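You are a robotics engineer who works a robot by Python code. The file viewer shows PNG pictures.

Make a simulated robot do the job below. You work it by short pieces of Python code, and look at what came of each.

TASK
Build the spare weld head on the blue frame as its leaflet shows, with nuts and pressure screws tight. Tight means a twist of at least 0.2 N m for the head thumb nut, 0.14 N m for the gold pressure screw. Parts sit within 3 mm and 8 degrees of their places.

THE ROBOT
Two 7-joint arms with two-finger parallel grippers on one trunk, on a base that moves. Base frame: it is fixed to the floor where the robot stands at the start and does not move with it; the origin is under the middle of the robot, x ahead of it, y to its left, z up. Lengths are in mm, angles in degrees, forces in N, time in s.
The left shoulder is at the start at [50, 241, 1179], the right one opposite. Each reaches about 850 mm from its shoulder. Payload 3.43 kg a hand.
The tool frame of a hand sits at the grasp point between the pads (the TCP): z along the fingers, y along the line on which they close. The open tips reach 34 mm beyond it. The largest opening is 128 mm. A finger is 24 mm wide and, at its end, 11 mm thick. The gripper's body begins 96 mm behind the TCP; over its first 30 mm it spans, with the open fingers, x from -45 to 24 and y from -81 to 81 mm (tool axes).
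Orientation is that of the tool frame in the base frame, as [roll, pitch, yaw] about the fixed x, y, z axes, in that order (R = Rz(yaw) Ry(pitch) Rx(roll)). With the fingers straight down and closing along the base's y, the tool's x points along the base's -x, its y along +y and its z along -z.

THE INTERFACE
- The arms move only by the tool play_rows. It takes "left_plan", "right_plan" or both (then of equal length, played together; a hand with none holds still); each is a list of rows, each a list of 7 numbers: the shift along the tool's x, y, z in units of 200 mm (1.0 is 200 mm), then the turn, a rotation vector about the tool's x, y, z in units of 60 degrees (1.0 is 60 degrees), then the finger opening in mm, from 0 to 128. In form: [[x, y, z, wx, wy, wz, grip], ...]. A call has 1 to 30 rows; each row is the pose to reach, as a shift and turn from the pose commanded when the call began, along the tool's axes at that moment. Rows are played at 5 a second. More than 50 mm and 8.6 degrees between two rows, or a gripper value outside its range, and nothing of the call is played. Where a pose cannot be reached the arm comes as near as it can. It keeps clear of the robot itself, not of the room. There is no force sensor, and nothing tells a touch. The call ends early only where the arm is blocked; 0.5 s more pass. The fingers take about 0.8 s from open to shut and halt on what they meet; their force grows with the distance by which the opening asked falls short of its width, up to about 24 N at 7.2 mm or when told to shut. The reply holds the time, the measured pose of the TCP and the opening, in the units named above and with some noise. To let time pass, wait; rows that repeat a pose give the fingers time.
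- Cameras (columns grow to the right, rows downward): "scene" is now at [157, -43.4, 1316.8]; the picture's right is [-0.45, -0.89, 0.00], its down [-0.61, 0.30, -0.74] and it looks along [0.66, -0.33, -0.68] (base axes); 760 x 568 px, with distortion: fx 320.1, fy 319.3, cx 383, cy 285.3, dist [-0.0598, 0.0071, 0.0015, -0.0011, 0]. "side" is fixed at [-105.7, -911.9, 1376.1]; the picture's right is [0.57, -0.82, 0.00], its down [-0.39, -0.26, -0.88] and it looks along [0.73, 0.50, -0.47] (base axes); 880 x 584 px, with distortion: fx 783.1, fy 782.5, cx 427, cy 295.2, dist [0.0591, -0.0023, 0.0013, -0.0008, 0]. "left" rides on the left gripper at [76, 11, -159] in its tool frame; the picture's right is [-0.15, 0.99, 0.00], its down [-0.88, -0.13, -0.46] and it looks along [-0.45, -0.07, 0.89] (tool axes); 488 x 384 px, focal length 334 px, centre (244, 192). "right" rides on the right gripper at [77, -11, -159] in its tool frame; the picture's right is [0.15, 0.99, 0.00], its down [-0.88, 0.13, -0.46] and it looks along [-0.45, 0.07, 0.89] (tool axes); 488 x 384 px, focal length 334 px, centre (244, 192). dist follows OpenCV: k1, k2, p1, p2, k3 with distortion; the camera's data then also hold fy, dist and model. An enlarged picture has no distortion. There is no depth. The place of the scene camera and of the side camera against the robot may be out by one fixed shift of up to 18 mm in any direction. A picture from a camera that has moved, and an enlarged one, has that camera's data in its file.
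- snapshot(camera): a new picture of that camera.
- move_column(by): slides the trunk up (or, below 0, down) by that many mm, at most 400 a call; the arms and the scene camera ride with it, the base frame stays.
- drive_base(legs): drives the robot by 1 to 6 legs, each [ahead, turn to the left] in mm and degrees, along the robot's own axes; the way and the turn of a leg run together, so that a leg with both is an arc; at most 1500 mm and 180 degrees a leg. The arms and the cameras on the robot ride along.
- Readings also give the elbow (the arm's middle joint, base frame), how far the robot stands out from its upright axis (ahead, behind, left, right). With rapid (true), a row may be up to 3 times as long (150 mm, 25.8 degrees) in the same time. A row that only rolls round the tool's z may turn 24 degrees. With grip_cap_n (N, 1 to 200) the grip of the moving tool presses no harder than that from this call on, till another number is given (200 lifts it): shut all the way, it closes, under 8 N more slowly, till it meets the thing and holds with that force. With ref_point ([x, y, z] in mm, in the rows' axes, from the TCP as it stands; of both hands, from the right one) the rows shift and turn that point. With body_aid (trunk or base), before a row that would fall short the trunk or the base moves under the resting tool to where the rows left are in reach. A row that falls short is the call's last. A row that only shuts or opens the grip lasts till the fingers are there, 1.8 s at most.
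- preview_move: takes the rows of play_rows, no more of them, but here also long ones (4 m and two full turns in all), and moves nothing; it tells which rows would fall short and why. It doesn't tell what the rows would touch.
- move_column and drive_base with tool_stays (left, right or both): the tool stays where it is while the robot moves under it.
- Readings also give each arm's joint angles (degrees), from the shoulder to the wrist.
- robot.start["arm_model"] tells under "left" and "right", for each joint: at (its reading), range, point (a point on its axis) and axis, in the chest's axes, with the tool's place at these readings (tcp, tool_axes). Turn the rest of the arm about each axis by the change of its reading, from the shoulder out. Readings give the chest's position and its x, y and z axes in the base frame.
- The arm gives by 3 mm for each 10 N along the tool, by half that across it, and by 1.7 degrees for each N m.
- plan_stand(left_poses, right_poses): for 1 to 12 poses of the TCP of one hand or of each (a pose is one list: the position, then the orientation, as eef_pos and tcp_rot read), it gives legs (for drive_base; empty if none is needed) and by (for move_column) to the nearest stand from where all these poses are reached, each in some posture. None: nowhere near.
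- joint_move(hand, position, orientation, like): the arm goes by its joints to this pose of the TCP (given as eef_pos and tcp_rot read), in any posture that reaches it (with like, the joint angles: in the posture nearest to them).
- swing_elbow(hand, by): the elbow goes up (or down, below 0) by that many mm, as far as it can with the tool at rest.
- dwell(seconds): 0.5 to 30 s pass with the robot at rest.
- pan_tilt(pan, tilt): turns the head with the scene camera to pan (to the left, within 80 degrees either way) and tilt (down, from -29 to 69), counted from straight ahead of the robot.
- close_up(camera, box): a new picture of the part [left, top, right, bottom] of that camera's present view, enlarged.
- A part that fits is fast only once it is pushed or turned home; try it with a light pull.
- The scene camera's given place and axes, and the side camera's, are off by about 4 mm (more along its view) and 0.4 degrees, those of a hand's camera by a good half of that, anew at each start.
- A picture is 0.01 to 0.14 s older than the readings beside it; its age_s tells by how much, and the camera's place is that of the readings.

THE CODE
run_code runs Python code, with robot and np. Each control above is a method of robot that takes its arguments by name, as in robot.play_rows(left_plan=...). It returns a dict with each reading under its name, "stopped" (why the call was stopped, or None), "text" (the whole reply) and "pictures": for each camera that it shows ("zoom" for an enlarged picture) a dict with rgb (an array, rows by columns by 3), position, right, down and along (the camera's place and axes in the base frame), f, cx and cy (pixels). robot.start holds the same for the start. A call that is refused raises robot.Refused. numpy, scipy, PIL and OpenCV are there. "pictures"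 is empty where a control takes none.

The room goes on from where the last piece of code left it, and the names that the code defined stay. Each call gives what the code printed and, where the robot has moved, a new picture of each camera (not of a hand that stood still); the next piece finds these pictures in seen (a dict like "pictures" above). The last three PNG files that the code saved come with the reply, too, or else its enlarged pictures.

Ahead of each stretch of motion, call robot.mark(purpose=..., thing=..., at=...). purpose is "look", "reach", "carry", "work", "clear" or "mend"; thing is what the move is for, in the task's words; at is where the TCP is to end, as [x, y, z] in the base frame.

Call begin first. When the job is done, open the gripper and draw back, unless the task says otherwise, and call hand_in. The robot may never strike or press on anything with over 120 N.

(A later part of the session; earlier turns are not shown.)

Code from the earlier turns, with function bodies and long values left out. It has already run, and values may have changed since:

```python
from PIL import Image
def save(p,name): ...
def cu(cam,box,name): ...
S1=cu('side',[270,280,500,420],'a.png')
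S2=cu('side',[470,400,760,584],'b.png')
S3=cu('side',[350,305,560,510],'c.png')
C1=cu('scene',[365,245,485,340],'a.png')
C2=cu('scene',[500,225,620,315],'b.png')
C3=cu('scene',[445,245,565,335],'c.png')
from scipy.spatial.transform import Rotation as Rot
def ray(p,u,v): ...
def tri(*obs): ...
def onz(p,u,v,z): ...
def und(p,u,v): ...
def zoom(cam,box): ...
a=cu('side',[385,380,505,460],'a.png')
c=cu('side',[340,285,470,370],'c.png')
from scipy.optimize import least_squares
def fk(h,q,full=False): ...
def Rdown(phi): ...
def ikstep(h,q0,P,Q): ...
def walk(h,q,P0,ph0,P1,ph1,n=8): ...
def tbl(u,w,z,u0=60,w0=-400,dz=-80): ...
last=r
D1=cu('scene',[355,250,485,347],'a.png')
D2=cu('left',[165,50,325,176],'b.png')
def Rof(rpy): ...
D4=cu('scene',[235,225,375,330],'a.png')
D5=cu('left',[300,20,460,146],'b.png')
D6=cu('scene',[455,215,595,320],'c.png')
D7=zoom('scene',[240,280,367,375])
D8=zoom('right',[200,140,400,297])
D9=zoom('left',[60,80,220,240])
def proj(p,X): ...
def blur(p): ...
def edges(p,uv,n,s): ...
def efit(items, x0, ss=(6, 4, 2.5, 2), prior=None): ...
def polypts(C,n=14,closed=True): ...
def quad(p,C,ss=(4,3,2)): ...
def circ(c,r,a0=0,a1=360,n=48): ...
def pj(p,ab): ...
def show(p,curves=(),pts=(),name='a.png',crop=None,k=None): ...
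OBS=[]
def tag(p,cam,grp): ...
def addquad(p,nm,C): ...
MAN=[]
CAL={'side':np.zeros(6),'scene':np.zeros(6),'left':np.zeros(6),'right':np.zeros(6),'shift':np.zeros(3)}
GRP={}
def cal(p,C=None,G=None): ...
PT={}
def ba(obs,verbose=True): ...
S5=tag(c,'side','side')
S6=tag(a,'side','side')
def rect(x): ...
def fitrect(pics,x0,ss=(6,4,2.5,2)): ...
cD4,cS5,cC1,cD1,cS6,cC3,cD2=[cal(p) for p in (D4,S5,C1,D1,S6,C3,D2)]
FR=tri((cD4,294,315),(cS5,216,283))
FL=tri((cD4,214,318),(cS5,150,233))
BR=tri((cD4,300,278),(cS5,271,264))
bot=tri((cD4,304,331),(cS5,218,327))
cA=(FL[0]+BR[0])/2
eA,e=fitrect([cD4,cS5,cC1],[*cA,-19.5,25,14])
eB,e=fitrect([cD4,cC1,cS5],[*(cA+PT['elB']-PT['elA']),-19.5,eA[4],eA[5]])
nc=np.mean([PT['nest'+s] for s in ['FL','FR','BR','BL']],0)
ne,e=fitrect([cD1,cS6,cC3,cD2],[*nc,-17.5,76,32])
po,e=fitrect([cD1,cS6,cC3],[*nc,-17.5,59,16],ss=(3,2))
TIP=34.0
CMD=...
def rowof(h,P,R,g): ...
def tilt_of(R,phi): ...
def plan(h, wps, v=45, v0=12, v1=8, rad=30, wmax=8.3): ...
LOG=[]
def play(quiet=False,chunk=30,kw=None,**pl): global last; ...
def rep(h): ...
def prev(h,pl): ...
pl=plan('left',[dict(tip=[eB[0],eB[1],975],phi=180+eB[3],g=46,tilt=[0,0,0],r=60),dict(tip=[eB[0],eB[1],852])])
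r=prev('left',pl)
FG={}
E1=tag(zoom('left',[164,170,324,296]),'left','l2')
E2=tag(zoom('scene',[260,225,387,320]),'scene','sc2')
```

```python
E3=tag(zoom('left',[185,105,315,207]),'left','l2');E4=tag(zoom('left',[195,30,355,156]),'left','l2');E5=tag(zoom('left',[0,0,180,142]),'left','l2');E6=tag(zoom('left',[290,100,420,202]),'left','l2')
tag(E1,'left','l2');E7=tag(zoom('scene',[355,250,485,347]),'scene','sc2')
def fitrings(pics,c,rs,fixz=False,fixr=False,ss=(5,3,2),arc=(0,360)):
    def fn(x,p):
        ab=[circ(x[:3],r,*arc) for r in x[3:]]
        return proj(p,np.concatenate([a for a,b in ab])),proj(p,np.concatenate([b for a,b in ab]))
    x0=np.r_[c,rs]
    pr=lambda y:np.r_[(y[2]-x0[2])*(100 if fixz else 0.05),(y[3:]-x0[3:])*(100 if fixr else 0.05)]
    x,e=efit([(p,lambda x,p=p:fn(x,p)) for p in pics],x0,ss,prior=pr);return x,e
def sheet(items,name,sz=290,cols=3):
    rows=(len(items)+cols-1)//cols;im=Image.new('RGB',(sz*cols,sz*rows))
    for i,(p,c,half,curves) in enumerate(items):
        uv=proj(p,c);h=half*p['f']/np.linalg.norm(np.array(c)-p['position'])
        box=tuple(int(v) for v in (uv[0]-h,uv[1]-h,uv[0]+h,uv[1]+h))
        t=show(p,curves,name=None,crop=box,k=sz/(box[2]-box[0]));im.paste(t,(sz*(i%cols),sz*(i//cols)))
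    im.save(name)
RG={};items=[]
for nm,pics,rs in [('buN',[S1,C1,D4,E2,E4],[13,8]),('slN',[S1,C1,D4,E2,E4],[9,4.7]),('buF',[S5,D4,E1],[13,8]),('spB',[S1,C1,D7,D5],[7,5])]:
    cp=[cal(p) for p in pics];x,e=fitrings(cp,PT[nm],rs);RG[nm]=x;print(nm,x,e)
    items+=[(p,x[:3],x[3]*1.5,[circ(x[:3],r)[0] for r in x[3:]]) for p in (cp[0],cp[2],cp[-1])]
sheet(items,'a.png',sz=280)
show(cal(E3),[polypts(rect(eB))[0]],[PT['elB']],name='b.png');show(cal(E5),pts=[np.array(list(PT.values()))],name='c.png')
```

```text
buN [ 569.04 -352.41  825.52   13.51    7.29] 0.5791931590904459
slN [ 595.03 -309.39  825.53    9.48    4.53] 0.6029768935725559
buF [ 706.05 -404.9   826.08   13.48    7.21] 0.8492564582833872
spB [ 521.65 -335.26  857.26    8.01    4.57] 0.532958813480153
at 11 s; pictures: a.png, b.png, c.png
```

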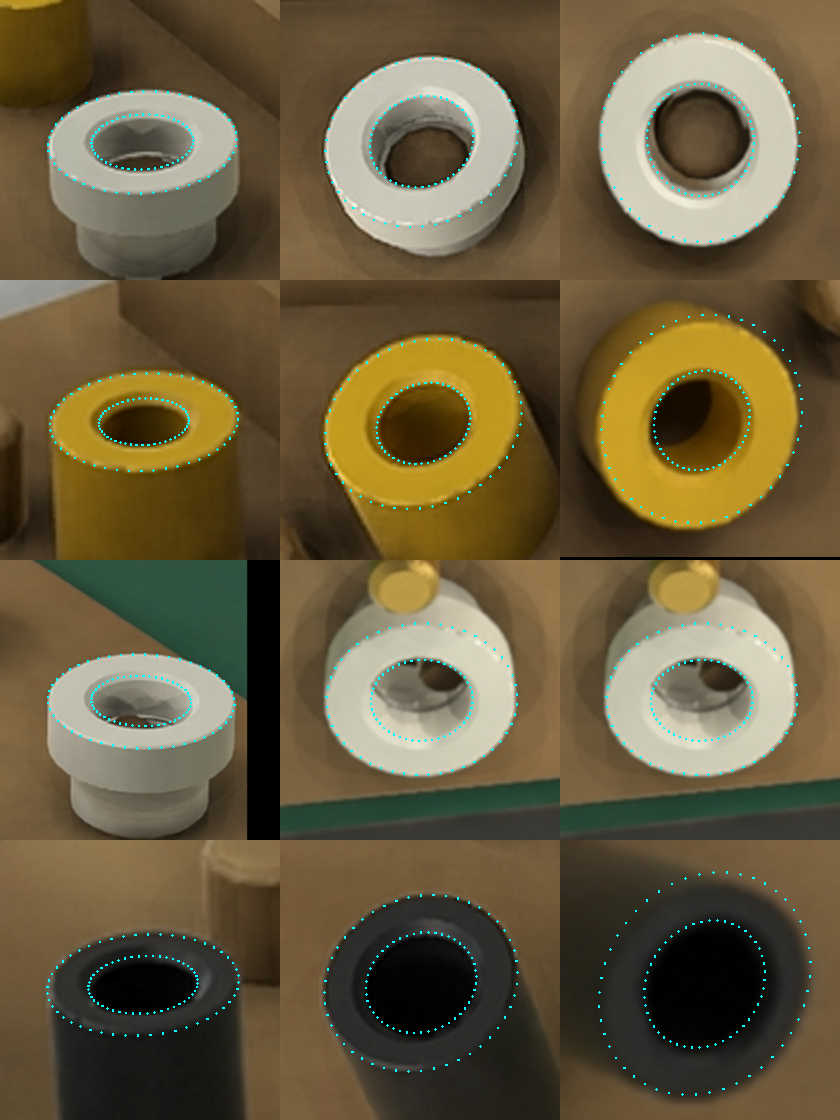

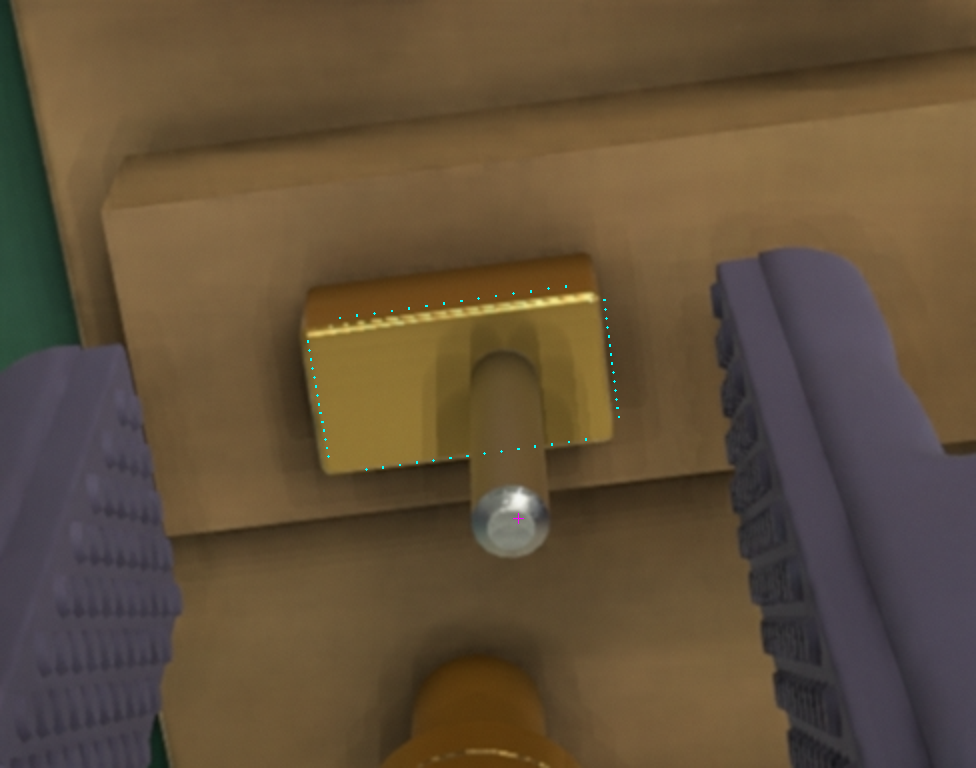

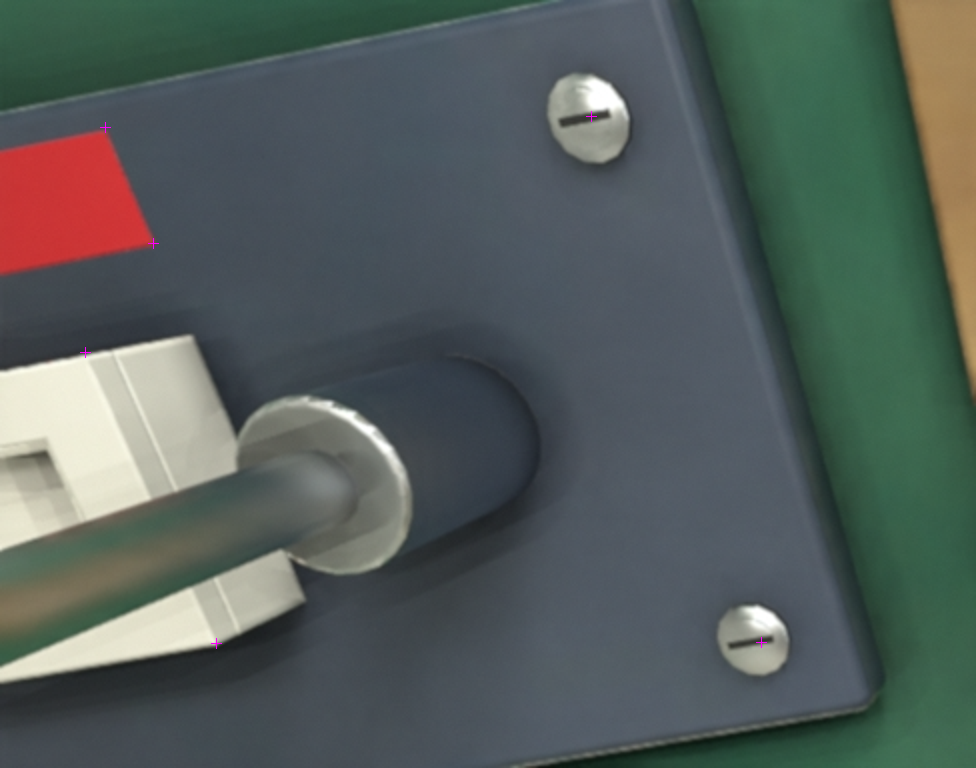

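```python
for h,c_,rd,pp in LOG:
    R=Rof(rd[h+'_tcp_rot']);print(h,R.T@(pp['position']-np.array(rd[h+'_eef_pos'])),R.T@pp['along']*100,R.T@pp['right']*100)
FG['l46a']=tag(zoom('left',[160,135,241,199]),'left','l2');FG['l46b']=tag(zoom('left',[255,120,336,184]),'left','l2')
im=Image.new('RGB',(1464,1152))
for i,k in enumerate(['l128a','l128b','l46a','l46b']): im.paste(show(FG[k],name=None,k=1.5),(732*(i%2),576*(i//2)))
im.save('a.png')
im=Image.new('RGB',(1464,576))
for i,k in enumerate(['r128a','r128b']): im.paste(show(FG[k],name=None,k=1.5),(732*(i%2),576*(i//2)))
im.save('b.png')
show(E2,name='c.png',crop=(200,220,520,380))
```

```text
Traceback (most recent call last):
  File "code20", line 3, in <module>
    R=Rof(rd[h+'_tcp_rot']);print(h,R.T@(pp['position']-np.array(rd[h+'_eef_pos'])),R.T@pp['along']*100,R.T@pp['right']*100)
                                         ~~^^^^^^^^^^^^
KeyError: 'position'
at 11 s; pictures: none, as the robot has not moved
```

```python
print(last['pictures'].keys())
R=Rof(last['left_tcp_rot'])
for pp in (E1,E3,seen['left']): print(pp['position'],R.T@(pp['position']-np.array(last['left_eef_pos'])),R.T@pp['along']*100,R.T@pp['right']*100)
FG['l46a']=tag(zoom('left',[160,135,241,199]),'left','l2');FG['l46b']=tag(zoom('left',[255,120,336,184]),'left','l2')
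im=Image.new('RGB',(1464,1152))
for i,k in enumerate(['l128a','l128b','l46a','l46b']): im.paste(show(FG[k],name=None,k=1.5),(732*(i%2),576*(i//2)))
im.save('a.png')
im=Image.new('RGB',(1464,576))
for i,k in enumerate(['r128a','r128b']): im.paste(show(FG[k],name=None,k=1.5),(732*(i%2),576*(i//2)))
im.save('b.png')
show(E2,name='c.png',crop=(200,220,520,380))
```

```text
dict_keys([])
[ 546.3 -330.3 1044.5] [  77.36   11.49 -161.24] [-45.06  -6.73  89.01] [-14.79  98.9   -0.  ]
[ 546.3 -330.3 1044.5] [  77.36   11.49 -161.24] [-45.06  -6.73  89.01] [-14.79  98.9   -0.  ]
[ 546.3 -330.3 1044.5] [  77.36   11.49 -161.24] [-45.06  -6.73  89.01] [-14.79  98.9   -0.  ]
at 11 s; pictures: a.png, b.png, c.png
```

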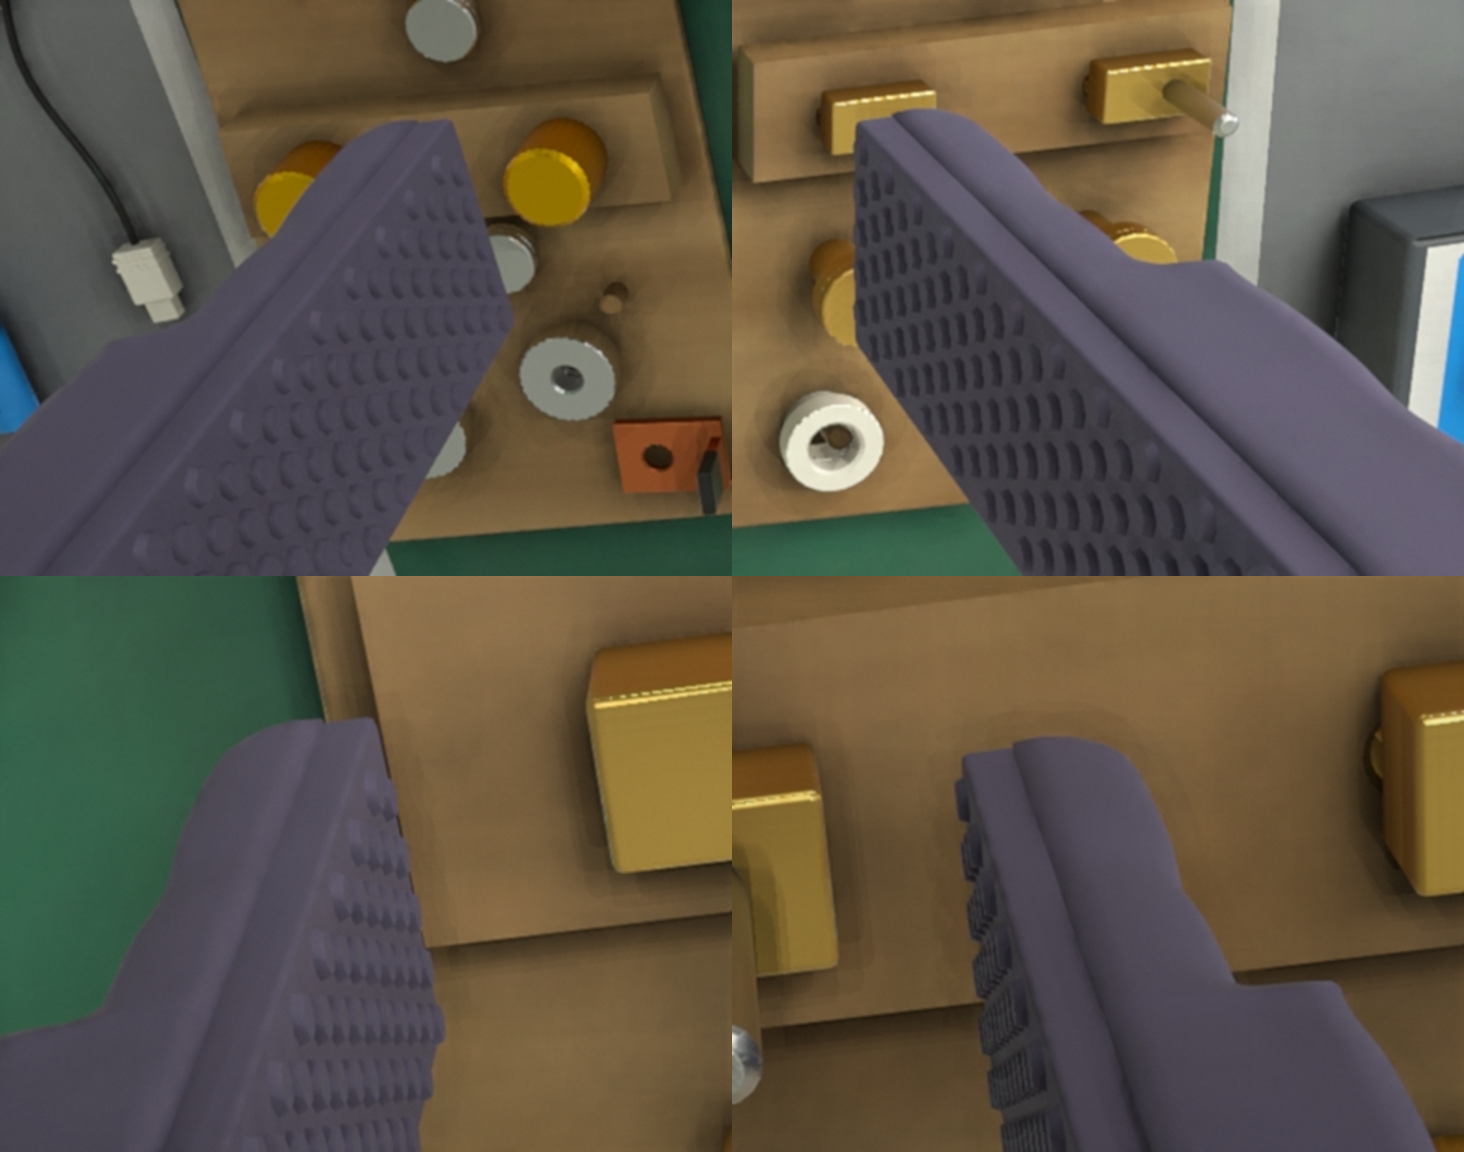

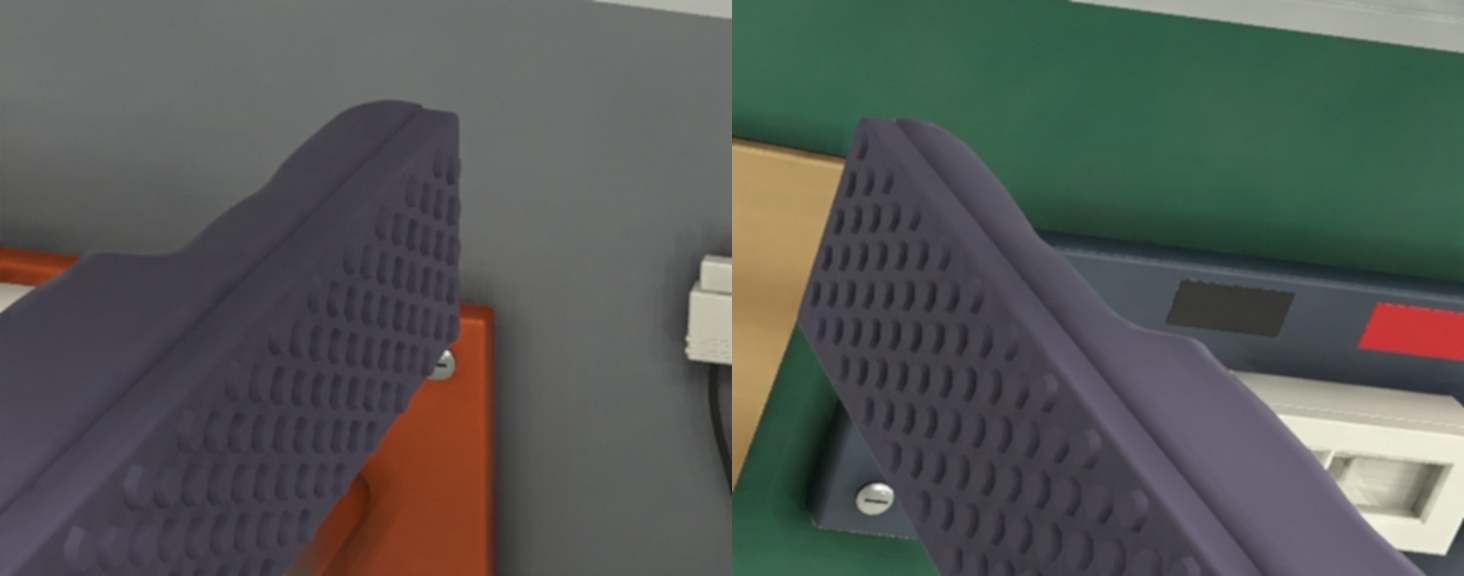

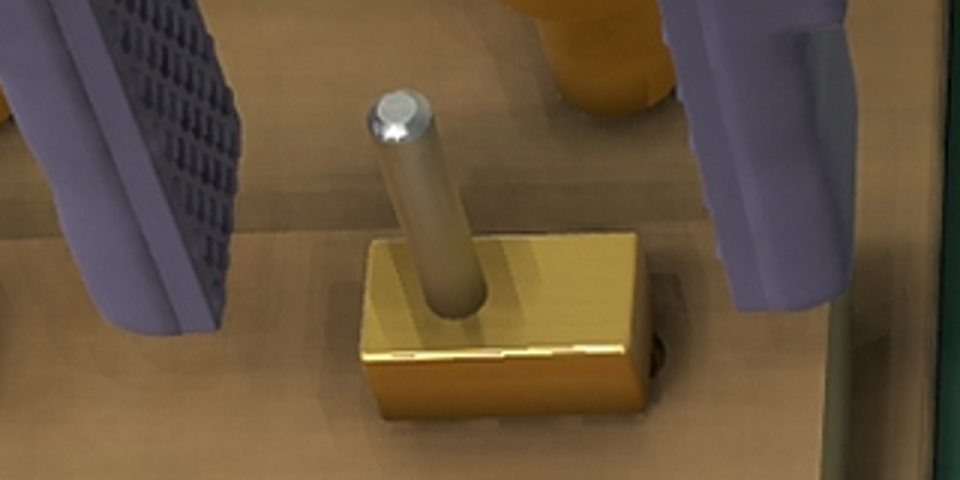

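```python
def mkR(along,right):
    z=np.array(along,float);z/=np.linalg.norm(z);x=np.array(right,float);x-=z*(x@z);x/=np.linalg.norm(x);return np.array([x,np.cross(z,x),z]).T
MNT={'left':(np.array([77.5,12.0,-160.7]),mkR([-.4515,-.068,.8896],[-.1473,.9891,.0008])),'right':(np.array([76.55,-10.9,-159.9]),mkR([-.4506,.0658,.8903],[.144,.9896,0]))}
CAL['fleft']=np.zeros(3);CAL['fright']=np.zeros(3);CAL['fg']=np.array([10.,0.6])
def toolof(p,C=None,G=None):
    # finger frame (origin: TCP between the pads) for a hand picture
    C=C or CAL;G=GRP if G is None else G
    R=np.array([p['right'],p['down'],p['along']],float).T;U,_,Vt=np.linalg.svd(R);R=U@Vt
    g=G.get(p.get('grp'),np.zeros(6));R=Rot.from_rotvec(np.radians(g[3:])).as_matrix()@R
    t,M=MNT[p['cam']];Rt=R@M.T
    return np.array(p['position'])+g[:3]+Rt@(C['f'+p['cam']]-t),Rt
FO=[] # (pic, hand pic, opening, sx, sy, uv)
k=1/1.5
for pk,op,sx,sy,uv in [('l128a',128,1,-1,(452,120)),('l128a',128,-1,-1,(514,324)),('l128b',128,1,1,(125,124)),('l128b',128,-1,1,(125,332)),('l46a',46,1,-1,(373,142)),('l46b',46,1,1,(231,180)),
   ('r128a',128,1,-1,(457,114)),('r128a',128,-1,-1,(459,335)),('r128b',128,1,1,(131,119)),('r128b',128,-1,1,(67,318))]:
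    FO.append((FG[pk],FG[pk],op,sx,sy,(np.array(uv)+.5)*k-.5,1.0 if sx>0 else 2.5))
for sx,sy,uv in [(1,1,(273.2,329.8)),(1,-1,(444.8,322.8))]: FO.append((E2,E3,46,sx,sy,np.array(uv),0.7))
lite=lambda p:{kk:v for kk,v in p.items() if kk not in('rgb','_b')}
def ba(obs,verbose=True):
    cnt={}
    for p,k,uv,s in obs: cnt.setdefault(k,set()).add(p['grp'])
    obs=[o for o in obs if len(cnt[o[1]])>1];names=sorted({o[1] for o in obs});grps=sorted(({o[0]['grp'] for o in obs}|{o[1]['grp'] for o in FO})-{'side'})
    for k in names:
        if k not in PT: PT[k]=tri(*[(cal(p),*uv) for p,kk,uv,s in obs if kk==k])[0]
    keys=list(CAL);sz=np.cumsum([0]+[len(CAL[k]) for k in keys]);pics={}
    for p,k,uv,s in obs: pics.setdefault(id(p),(p,[],[],[]));e=pics[id(p)];e[1].append(names.index(k));e[2].append(uv);e[3].append(s)
    pl=[(lite(p),np.array(i),np.array(uv),np.array(s)) for p,i,uv,s in pics.values()]
    fo=[(lite(o[0]),lite(o[1]),*o[2:]) for o in FO];n0=sz[-1]
    def un(x):
        return {k:x[sz[i]:sz[i+1]] for i,k in enumerate(keys)},{g:x[n0+6*i:n0+6+6*i] for i,g in enumerate(grps)},x[n0+6*len(grps):].reshape(-1,3)
    def fres(C,G):
        r=[]
        for p,hp,op,sx,sy,uv,s in fo:
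            P,R=toolof(hp,C,G);r.append((proj(cal(p,C,G),P+R@[sx*C['fg'][0],sy*(op/2+C['fg'][1]),TIP])-uv)/s)
        return np.array(r)
    def f(x):
        C,G,X=un(x);r=[((proj(cal(p,C,G),X[i])-uv)/s[:,None]).ravel() for p,i,uv,s in pl]+[fres(C,G).ravel()]
        r=np.concatenate(r);r=r/np.sqrt(np.sqrt(1+(r/2)**2));pr=[r]
        for c in ('side','scene','left','right'): pr.append(C[c]/(np.array([3,3,4,.3,.3,.3])*(1 if c in('side','scene') else 0.6)))
        pr+=[C['shift']/12,C['fleft']/0.7,C['fright']/0.7,(C['fg']-[10,.6])/[2,.4]]
        for g in grps: pr.append(G[g]/(np.array([1.5,1.5,.5,.05,.05,.15]) if g in('sc0','l0') else GS))
        return np.concatenate(pr)
    x0=np.concatenate([CAL[c] for c in keys]+[GRP.get(g,np.zeros(6)) for g in grps]+[PT[k] for k in names])
    o=least_squares(f,x0,method='lm',max_nfev=len(x0)*8);C,G,X=un(o.x);CAL.update(C);GRP.update(G);PT.update(dict(zip(names,X)))
    cov=np.linalg.inv(o.jac.T@o.jac);sd=np.sqrt(np.diag(cov));Cs,Gs,Xs=un(sd)
    if verbose:
        for c in C: print(c,C[c],'+-',Cs[c])
        for g in G: print(g,G[g])
        print('pt sd',Xs.mean(0),'fingers',fres(C,G).round(1).tolist())
        for p,i,uv,s in pl:
            e=np.linalg.norm(proj(cal(p),X[i])-uv,axis=1);print(p['grp'],len(e),e.mean().round(2),[(names[j],round(float(a),1)) for j,a in zip(i,e) if a>2.5],end=' | ')
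        print()
GS=np.array([.25,.25,.25,.04,.04,.04])
SH={}  # name -> list of (radius, dz)
for n_ in ('buN','buF'): SH[n_]=[(13.45,-0.2),(6.8,-1.2)]
for n_ in ('slN','slF'): SH[n_]=[(9.45,-0.2),(4.3,-1.0)]
for n_ in ('spA','spB'): SH[n_]=[(8,-0.2),(4.5,-1.0)]
def shape(nm,c):
    ab=[circ(np.array(c)+[0,0,dz],r) for r,dz in SH[nm]]
    return np.concatenate([a for a,b in ab]),np.concatenate([b for a,b in ab])
def obs2d(p,ab,c,ss=(7,4,2.5,2)):
    q=cal(p);uv,uv2=pj(q,ab)
    x,e=efit([(q,lambda x:(uv+x,uv2+x))],[0,0],ss)
    t=uv2-uv;t/=np.linalg.norm(t,axis=1)[:,None];n=np.stack([t[:,1],-t[:,0]],1)
    m,w=edges(q,uv+x,n,2.5);good=np.mean((w>0.5)&(np.abs(np.sum((m-uv-x)*n,1))<1.2))
    return proj(q,c)+x,good,x
AUTO=[]
def addrings(p,names,thr=0.45):
    for nm in names:
        uv,g,x=obs2d(p,shape(nm,PT[nm]),PT[nm])
        print(p['grp'],nm,round(g,2),x.round(1),end=' | ')
        if g>thr: AUTO.append((p,nm,uv,0.6))
    print()
for p,ns in [(S1,['buN','slN','buF','spA','spB']),(C1,['buN','slN','spA','spB']),(D4,['buN','slN','buF','slF']),(D7,['spA','spB']),(E2,['buN','slN','slF']),(E4,['buN','slN']),(E1,['buF']),(D5,['buN','slN','spA','spB']),(FG['l128b'],['buF'])]: addrings(p,ns)
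for nm,C_ in [('nest',1),('red',1),('blk',1)]:
    addquad(E7,nm,proj(cal(E7),np.array([PT[nm+s] for s in ['FL','FR','BR','BL']])))
for nm,uv in dict(scrFL=(584,118),scrBL=(751,641),redFL=(105,131),redBL=(153,243),nestBL=(217,646),nestFL=(87,353)).items(): MAN.append((E5,nm,(np.array(uv)+.5)/2-.5))
MAN+=[(E3,'elB',np.array([511,527])/2),(E2,'elB',np.array([332.3,255.3])),(E1,'plB',np.array([521,446])/2),(E2,'plB',np.array([376,122.])),(E2,'elA',np.array([85,264.]))]
def allobs():
    return [(p,k,uv,0.7) for p,k,uv in OBS]+[(p,k,uv,1.3 if k[:2] not in('el','pl','po') else 2.0) for p,k,uv in MAN if k not in SH]+AUTO
ba(allobs())
P,R=toolof(E3);print('finger tip now',P+R[:,2]*TIP)
eB,e=fitrect([cal(p) for p in (D4,C1,S5,E2,E3)],eB,ss=(4,3,2));print('elB',eB,e)
eA,e=fitrect([cal(p) for p in (D4,C1,S5,E2,E6)],eA,ss=(4,3,2));print('elA',eA,e)
for k in ('elB','nestFL','nestBR','buN','postL','postR'): print(k,PT[k])
show(cal(E3),[polypts(rect(eB))[0]],[PT['elB']],name='b.png')
```

```text
side buN 0.89 [-0.6 -0.5] | side slN 1.0 [-0.8  0.8] | side buF 0.91 [-0.2 -0.3] | side spA 0.94 [-1.1  0.7] | side spB 0.94 [-0.5  1.4] | 
sc0 buN 0.68 [-0.9 -0.2] | sc0 slN 1.0 [-0.   0.6] | sc0 spA 0.97 [1.  0.7] | sc0 spB 0.97 [0.6 0.9] | 
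sc1 buN 0.55 [-1.5 -0.6] | sc1 slN 0.94 [-0.7  0.5] | sc1 buF 0.75 [ 0.6 -0.8] | sc1 slF 0.99 [-1.2  0.2] | 
sc1 spA 0.92 [-0.4  2. ] | sc1 spB 0.93 [0.1 1.9] | 
sc2 buN 0.52 [-1.6  0.3] | sc2 slN 0.97 [-0.5  1.5] | sc2 slF 0.92 [-1.   0.7] | 
l2 buN 0.57 [0.3 1. ] | l2 slN 1.0 [-2.3  1.4] | 
l2 buF 0.67 [-4.6  0.1] | 
l1 buN 0.86 [0.6 1. ] | l1 slN 0.9 [-0.2  0.1] | l1 spA 0.92 [-0.3  0.1] | l1 spB 0.75 [-0.4  0. ] | 
l1 buF 0.9 [-1.8  0.2] | 
nest sc2 0.7 0.04
red sc2 1.0 0.03
blk sc2 0.7 0.06
side [-1.32  0.3  -2.57  0.02  0.03 -0.12] +- [2.1  2.29 2.54 0.12 0.09 0.11]
scene [-1.46 -1.06  4.    0.06 -0.22  0.11] +- [2.3  2.05 2.39 0.11 0.11 0.07]
left [ 0.26 -1.22  4.39  0.11 -0.06 -0.24] +- [0.65 0.66 0.74 0.08 0.07 0.06]
right [-0.48 -1.31  2.96 -0.07  0.18 -0.1 ] +- [0.82 0.84 0.75 0.13 0.11 0.08]
shift [8.53 8.37 1.41] +- [2.25 2.4  2.59]
fleft [ 0.1 -0.1 -0.1] +- [0.59 0.6  0.64]
fright [-0.13  0.15 -0.62] +- [0.57 0.58 0.64]
fg [11.55  0.86] +- [0.13 0.09]
l0 [-0.59  0.29 -0.08  0.    0.01  0.02]
l1 [ 0.02 -0.04 -0.02 -0.01  0.   -0.  ]
l2 [-0.02  0.02 -0.   -0.    0.    0.  ]
r1 [ 0.01  0.01  0.04  0.01 -0.01 -0.  ]
sc0 [ 0.89 -0.37  0.    0.   -0.    0.01]
sc1 [ 0.    0.   -0.03  0.    0.    0.  ]
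sc2 [-0.01  0.01  0.02  0.   -0.   -0.  ]
pt sd [3.57 0.75 4.  ] fingers [[-0.1, -0.0], [0.2, -1.0], [-0.5, -1.4], [-0.2, 2.1], [0.2, 0.7], [0.1, -0.1], [0.3, 0.8], [-0.5, -0.5], [-0.2, -0.8], [0.1, -0.0], [-0.6, -0.4], [0.4, 0.1]]
sc1 18 0.49 [] | l1 17 0.64 [('postR', 3.0)] | r1 10 0.42 [] | side 14 0.25 [] | sc0 15 0.36 [] | sc2 12 0.2 [] | side 14 0.37 [] | sc0 12 0.35 [] | side 8 0.32 [] | sc0 4 0.42 [] | side 3 0.2 [] | sc0 3 0.28 [] | l0 3 0.43 [] | sc1 8 0.63 [] | l1 5 0.25 [] | sc1 8 0.36 [] | l2 6 0.82 [] | l2 1 0.59 [] | sc2 6 0.45 [] | l2 2 0.28 [] | sc1 2 0.11 [] | l2 2 0.44 [] | l1 1 0.03 [] | 
finger tip now [ 615.86 -366.57  849.95]
elB [ 617.66 -365.65  834.46  -19.58   25.87   13.87] 0.2418998669800294
elA [ 641.02 -301.68  834.21  -19.4    25.86   13.06] 0.30662955413439785
elB [ 619.34 -362.01  865.01]
nestFL [ 506.65 -460.91  831.56]
nestBR [ 514.56 -543.41  831.5 ]
buN [ 569.31 -352.87  822.77]
postL [ 530.69 -439.17  933.2 ]
postR [ 491.07 -564.94  933.13]
at 11 s; pictures: b.png
```

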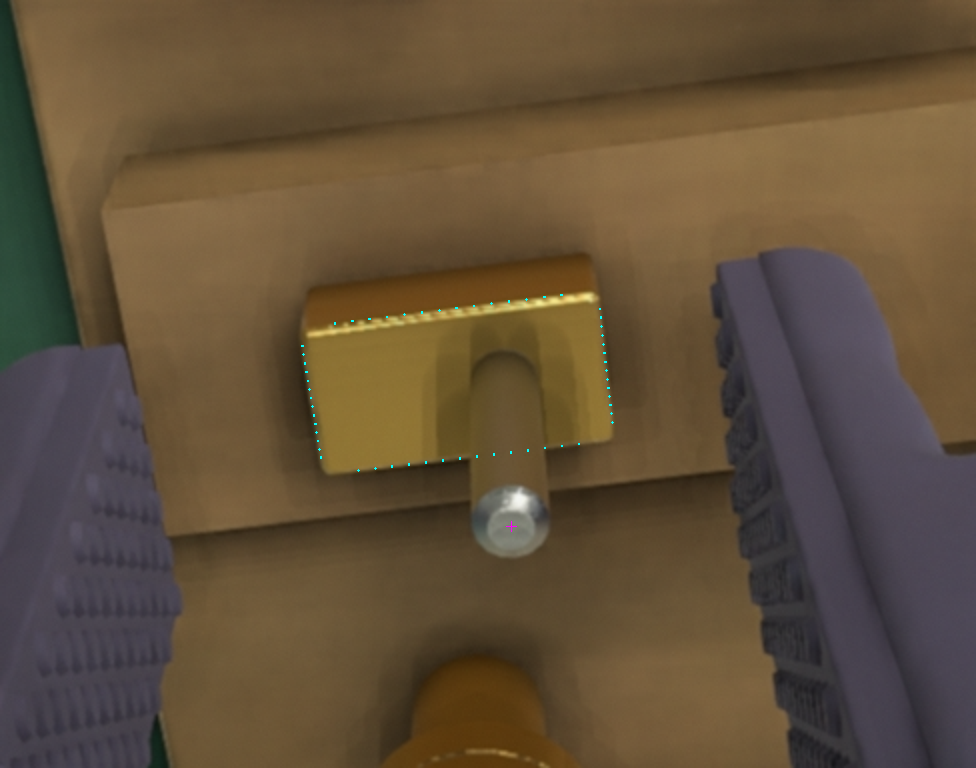

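```python
NG=[3]
def hz(h,box=None,X=None,half=40):
    # enlarged hand picture, tagged with the present stop
    if X is not None:
        p0=cal(tag(robot.snapshot(camera=h)['pictures'][h],h,None));uv=proj(p0,X);hw=max(41,half*p0['f']/((np.array(X)-p0['position'])@p0['along']));hh=hw*384/488
        u=np.clip(uv[0],hw,488-hw);v=np.clip(uv[1],hh,384-hh);box=[u-hw,v-hh,u+hw,v+hh]
    return tag(zoom(h,box),h,h[0]+str(NG[0]))
def sz_(cam,X,half=60):
    p0=cal(tag(robot.snapshot(camera=cam)['pictures'][cam],cam,None));H,W=p0['rgb'].shape[:2]
    d=np.array(X)-p0['position'];z=d@p0['along'];x=d@p0['right']/z;y=d@p0['down']/z;k1,k2=p0['dist'][:2];r2=x*x+y*y;s=1+k1*r2+k2*r2*r2
    u=p0['cx']+p0['f']*x*s;v=p0['cy']+p0['f']*y*s;hw=max(W/12,half*p0['f']/z);hh=hw*H/W
    u=np.clip(u,hw,W-hw);v=np.clip(v,hh,H-hh)
    return tag(zoom(cam,[u-hw,v-hh,u+hw,v+hh]),cam,'side' if cam=='side' else 'sc'+str(NG[0]))
def now(h):
    P,R=toolof(tag(robot.snapshot(camera=h)['pictures'][h],h,None));return P,R
def sync(h,rot=True):
    P,R=now(h);c=CMD[h];dr=np.degrees(Rot.from_matrix(R@c['R'].T).as_rotvec())
    print('sync',h,'tip',P+R[:,2]*TIP,'dP',P-c['P'],'dR',dr)
    c['P']=P
    if rot: c['R']=R;c['phi']+=dr[2]
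def go(h,wps,quiet=False,kw=None,**k):
    NG[0]+=1
    return play(quiet=quiet,kw=kw,**{h:plan(h,wps,**k)})
def grip(h,g,n=1,kw=None):
    NG[0]+=1;c=CMD[h];return play(kw=kw,**{h:[(c['P'],c['R'],c['phi'],g)]*n})
Z=[0,0,0]
sync('left')
go('left',[dict(tip=[eB[0],eB[1],842],phi=180+eB[3],tilt=Z,g=38,r=4),dict(tip=[eB[0],eB[1],829.6],g=36)],v=8,v0=8,v1=5)
P,R=now('left');print(P+R[:,2]*TIP,np.degrees(Rot.from_matrix(R@CMD['left']['R'].T).as_rotvec()))
G1=hz('left',X=eB[:3],half=35);G2=sz_('scene',eB[:3])
show(cal(G1),[polypts(rect(eB))[0]],[PT['elB']],name='a.png');show(cal(G2),[polypts(rect(eB))[0]],[PT['elB']],name='b.png',crop=(230,180,530,380))
```

```text
sync left tip [ 615.88 -366.6   849.96] dP [-1.42 -1.63 -2.04] dR [ 0.04 -0.07 -0.05]
left t 12.9 tip [ 618.5 -363.6  832. ] err [0.84 2.05 2.4 ] [ 0.   -0.   -0.02] w 36.1 q [90.4, 26.8, -104.1, 94.7, -90.8, 76.1, -113.4] chest z 1177.2
[ 620.14 -365.18  830.48] [0.16 0.01 0.03]
at 13 s; pictures: scene, left, side, a.png, b.png
```

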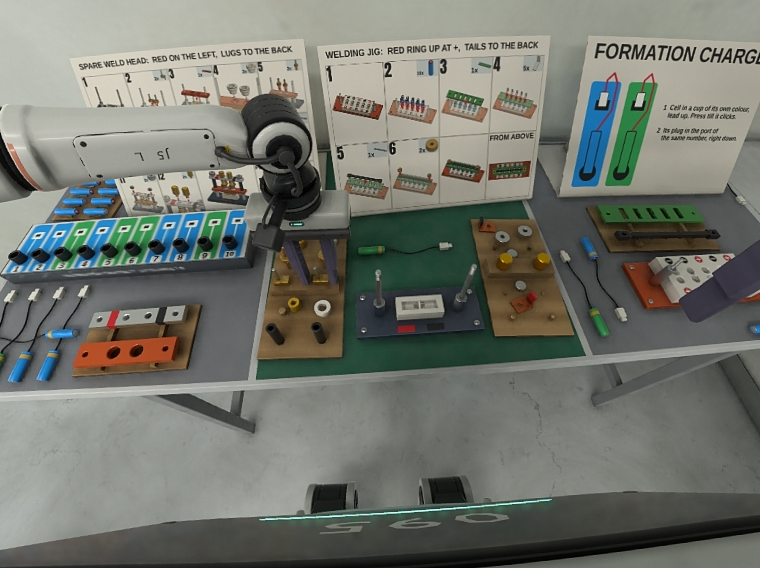

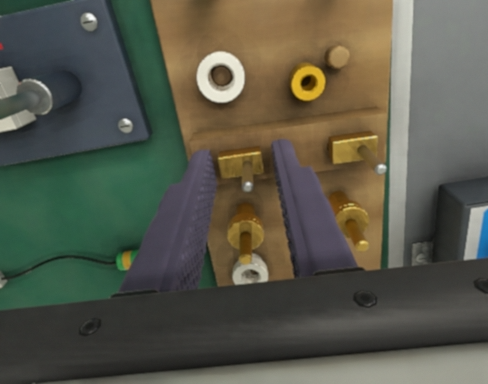

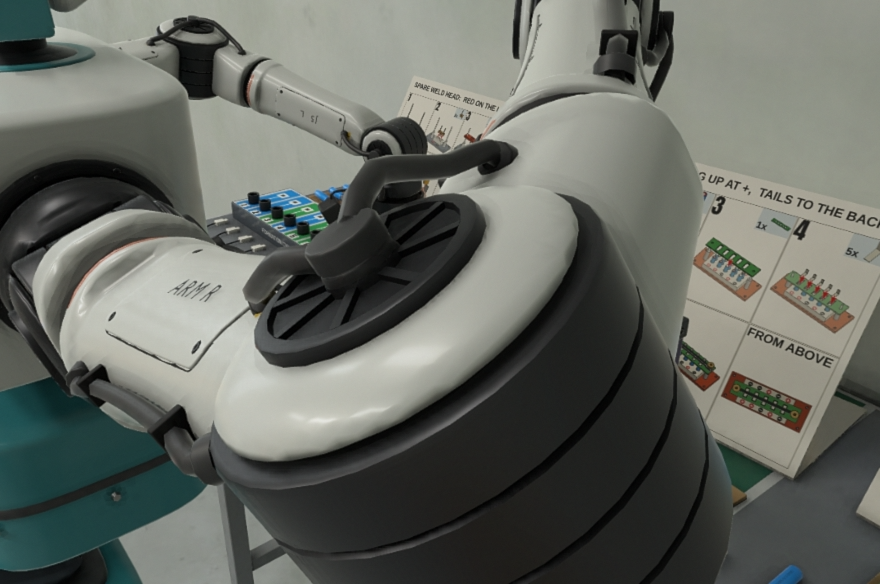

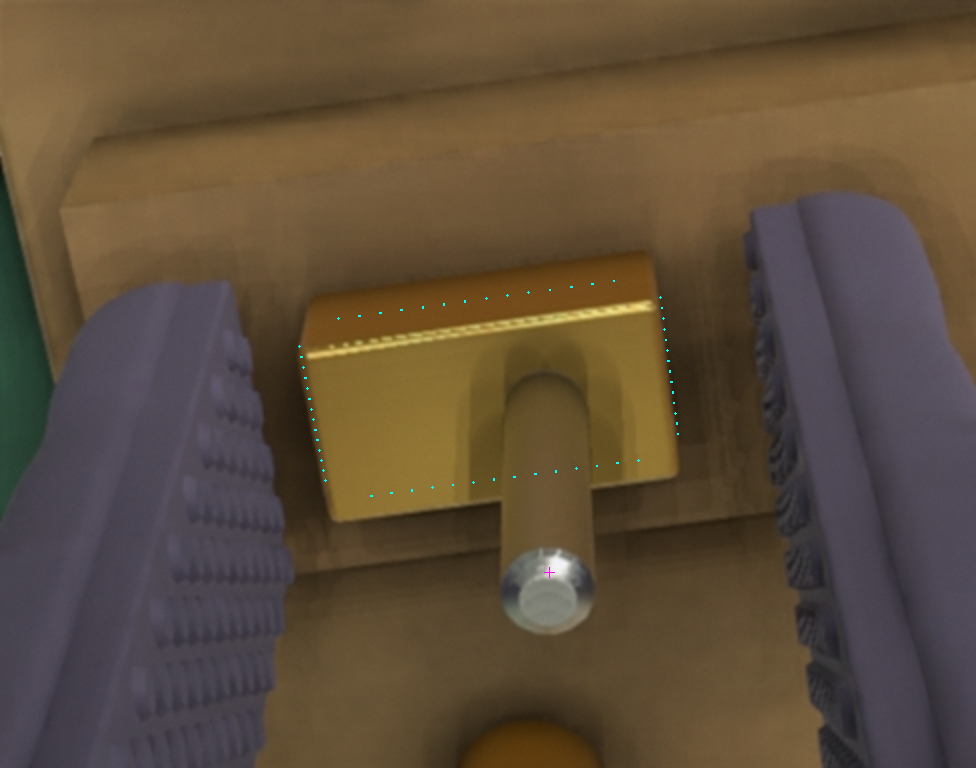

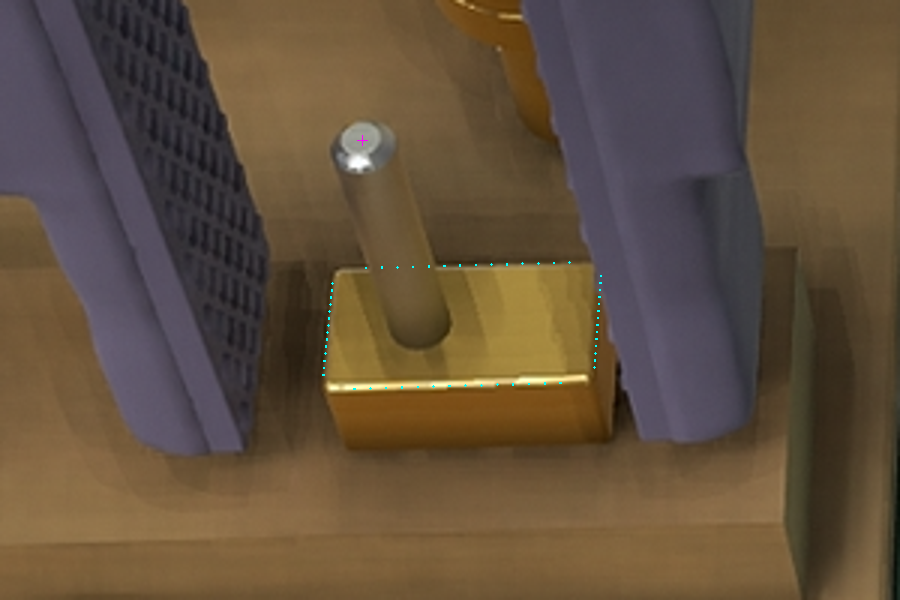

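```python
print(G1['position'],G1.get('age_s'),seen['left']['position'],seen['left']['age_s'])
for i in range(3):
    p=robot.snapshot(camera='left')['pictures']['left'];print(p['position'],p['along']*100,p['age_s'])
print(last['text'])
G3=hz('left',X=eB[:3],half=35)
for p in (G1,G3):
    uv,g,x=obs2d(p,polypts(rect(eB)),eB[:3],ss=(16,8,4,2));print(x,g,p['f'])
show(cal(G3),[polypts(rect(eB))[0]],[PT['elB']],name='a.png')
```

```text
[ 551.3 -328.4 1025.2] 0.025 [ 551.3 -328.4 1025.2] 0.025
[ 551.3 -328.4 1025.2] [ 40.25 -21.28 -89.03] 0.025
[ 551.3 -328.4 1025.2] [ 40.25 -21.28 -89.03] 0.025
[ 551.3 -328.4 1025.2] [ 40.25 -21.28 -89.03] 0.025
time: 12.9
left_eef_pos: [618.5, -363.6, 866.0]
left_tcp_rot: [180.0, 0.0, 160.4]
left_gripper_width: 36.1
left_joint angles: [90.4, 26.8, -104.1, 94.7, -90.8, 76.1, -113.4]
left_elbow: [578.8, -76.9, 1171.3]
right_eef_pos: [295.3, -729.9, 1076.8]
right_tcp_rot: [180.0, 0.0, 161.9]
right_gripper_width: 128.0
right_joint angles: [17.7, 108.1, 5.9, 133.0, 119.3, -95.0, 42.3]
right_elbow: [16.0, -836.6, 1275.1]
left joints allow a turn about the tool's z of: [50.0, -280.0]
trunk travel left (down, up): [-350.0, 51.0]
robot x, y, heading: [150.0, -316.8, -18.5]
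stands out: [508.0, 280.0, 429.0, 607.0]
chest position: [148.0, -315.0, 1177.2]
chest axes: [[0.9494, -0.3141, 0.0], [0.3141, 0.9494, 0.0], [0.0, 0.0, 1.0]]
head pan, tilt: [-3.1, 58.1]
[ 0.04 11.54] 0.9107142857142857 1395.2
[ 0.04 11.54] 0.9107142857142857 1395.2
at 13 s; pictures: a.png
```

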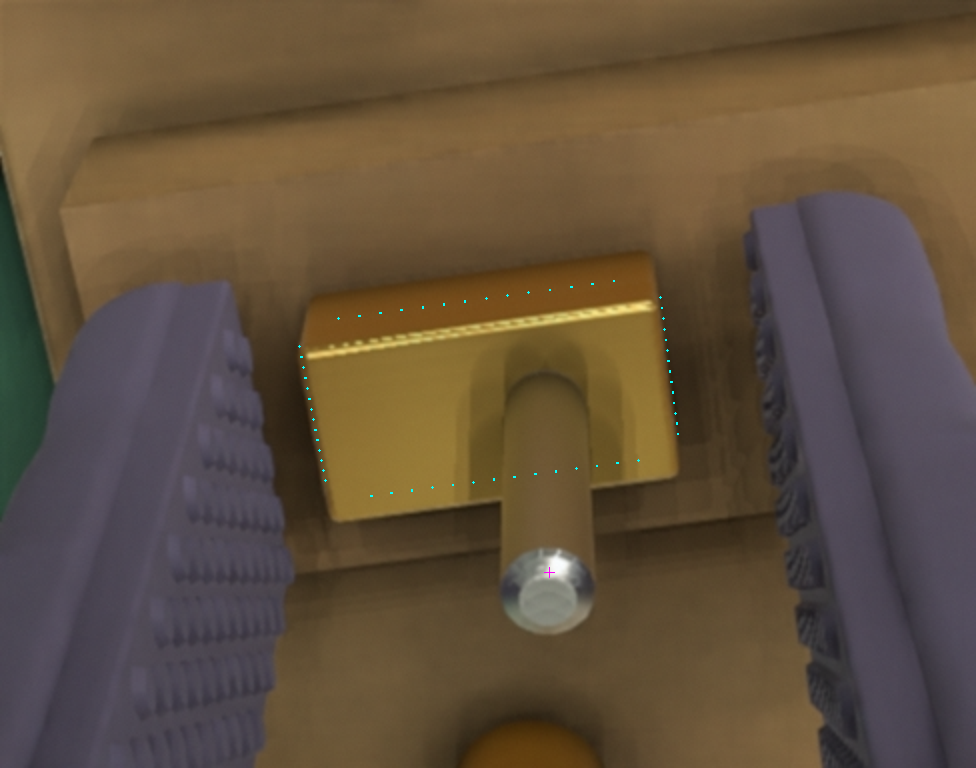

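```python
GS=np.array([.9,.9,.9,.07,.07,.07])
# extra observations from this stop (l4) and more rings in the earlier pictures
G4=hz('left',[0,0,180,142]);G5=hz('left',[180,30,360,172]);G6=hz('left',[170,190,330,316])
gname=G4['grp'];uv,g,x=obs2d(G1,polypts(rect(eB)),eB[:3],ss=(16,8,4,2))
GRP[gname]=np.r_[-np.array(G1['down'])*1.7,0,0,0]
addrings(G5,['buN','slN'])
PT['slF']=tri((cal(S1),634,152),(cal(C1),218,78),(cal(D4),356,83))[0]
for p in (S5,C1): addrings(p,['slF'])
for n_ in ('nut1','nut2'): SH[n_]=[(14,-0.2),(4.2,-0.6)]
for n_ in ('scrFL','scrFR','scrBL','scrBR'): print(n_,PT[n_])
its=[]
for nm,pics,rs in [('nut1',[S2,D6,D8,FG['l128a']],[14,4.5]),('nut2',[S2,D6,C2],[14,4.5]),('cap1',[S2,D6,D8,D9],[9]),('screw1',[S2,D6,D8,FG['l128a']],[9.5]),('scrFL',[S3,D1,E5,D2],[4.2])]:
    cp=[cal(p) for p in pics];x,e=fitrings(cp,PT[nm],rs);RG[nm]=x;print(nm,x,e)
    its+=[(p,x[:3],x[3]*1.7,[circ(x[:3],r)[0] for r in x[3:]]) for p in cp[:3]]
sheet(its,'a.png',sz=230)
show(cal(G4),pts=[np.array(list(PT.values()))],name='b.png')
```

```text
l4 buN 0.64 [0.2 0.9] | l4 slN 0.98 [-1.7  1.1] | 
side slF 0.86 [-3.4 -0.9] | 
sc0 slF 0.86 [0.1 0.1] | 
scrFL [ 509.85 -404.37  812.64]
scrFR [ 454.15 -582.11  812.19]
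scrBL [ 567.24 -422.51  812.22]
scrBR [ 511.36 -600.16  812.53]
nut1 [ 593.36 -718.92  818.17   13.83    4.43] 0.45061592840021747
nut2 [ 590.57 -770.08  818.1    13.81    4.29] 0.36275495539654984
cap1 [ 488.94 -692.75  811.86    9.42] 0.31906356977678596
screw1 [ 533.48 -678.79  842.91   11.31] 0.39008052688724437
scrFL [ 509.91 -404.38  812.15    4.43] 0.1255395563953321
at 13 s; pictures: a.png, b.png
```

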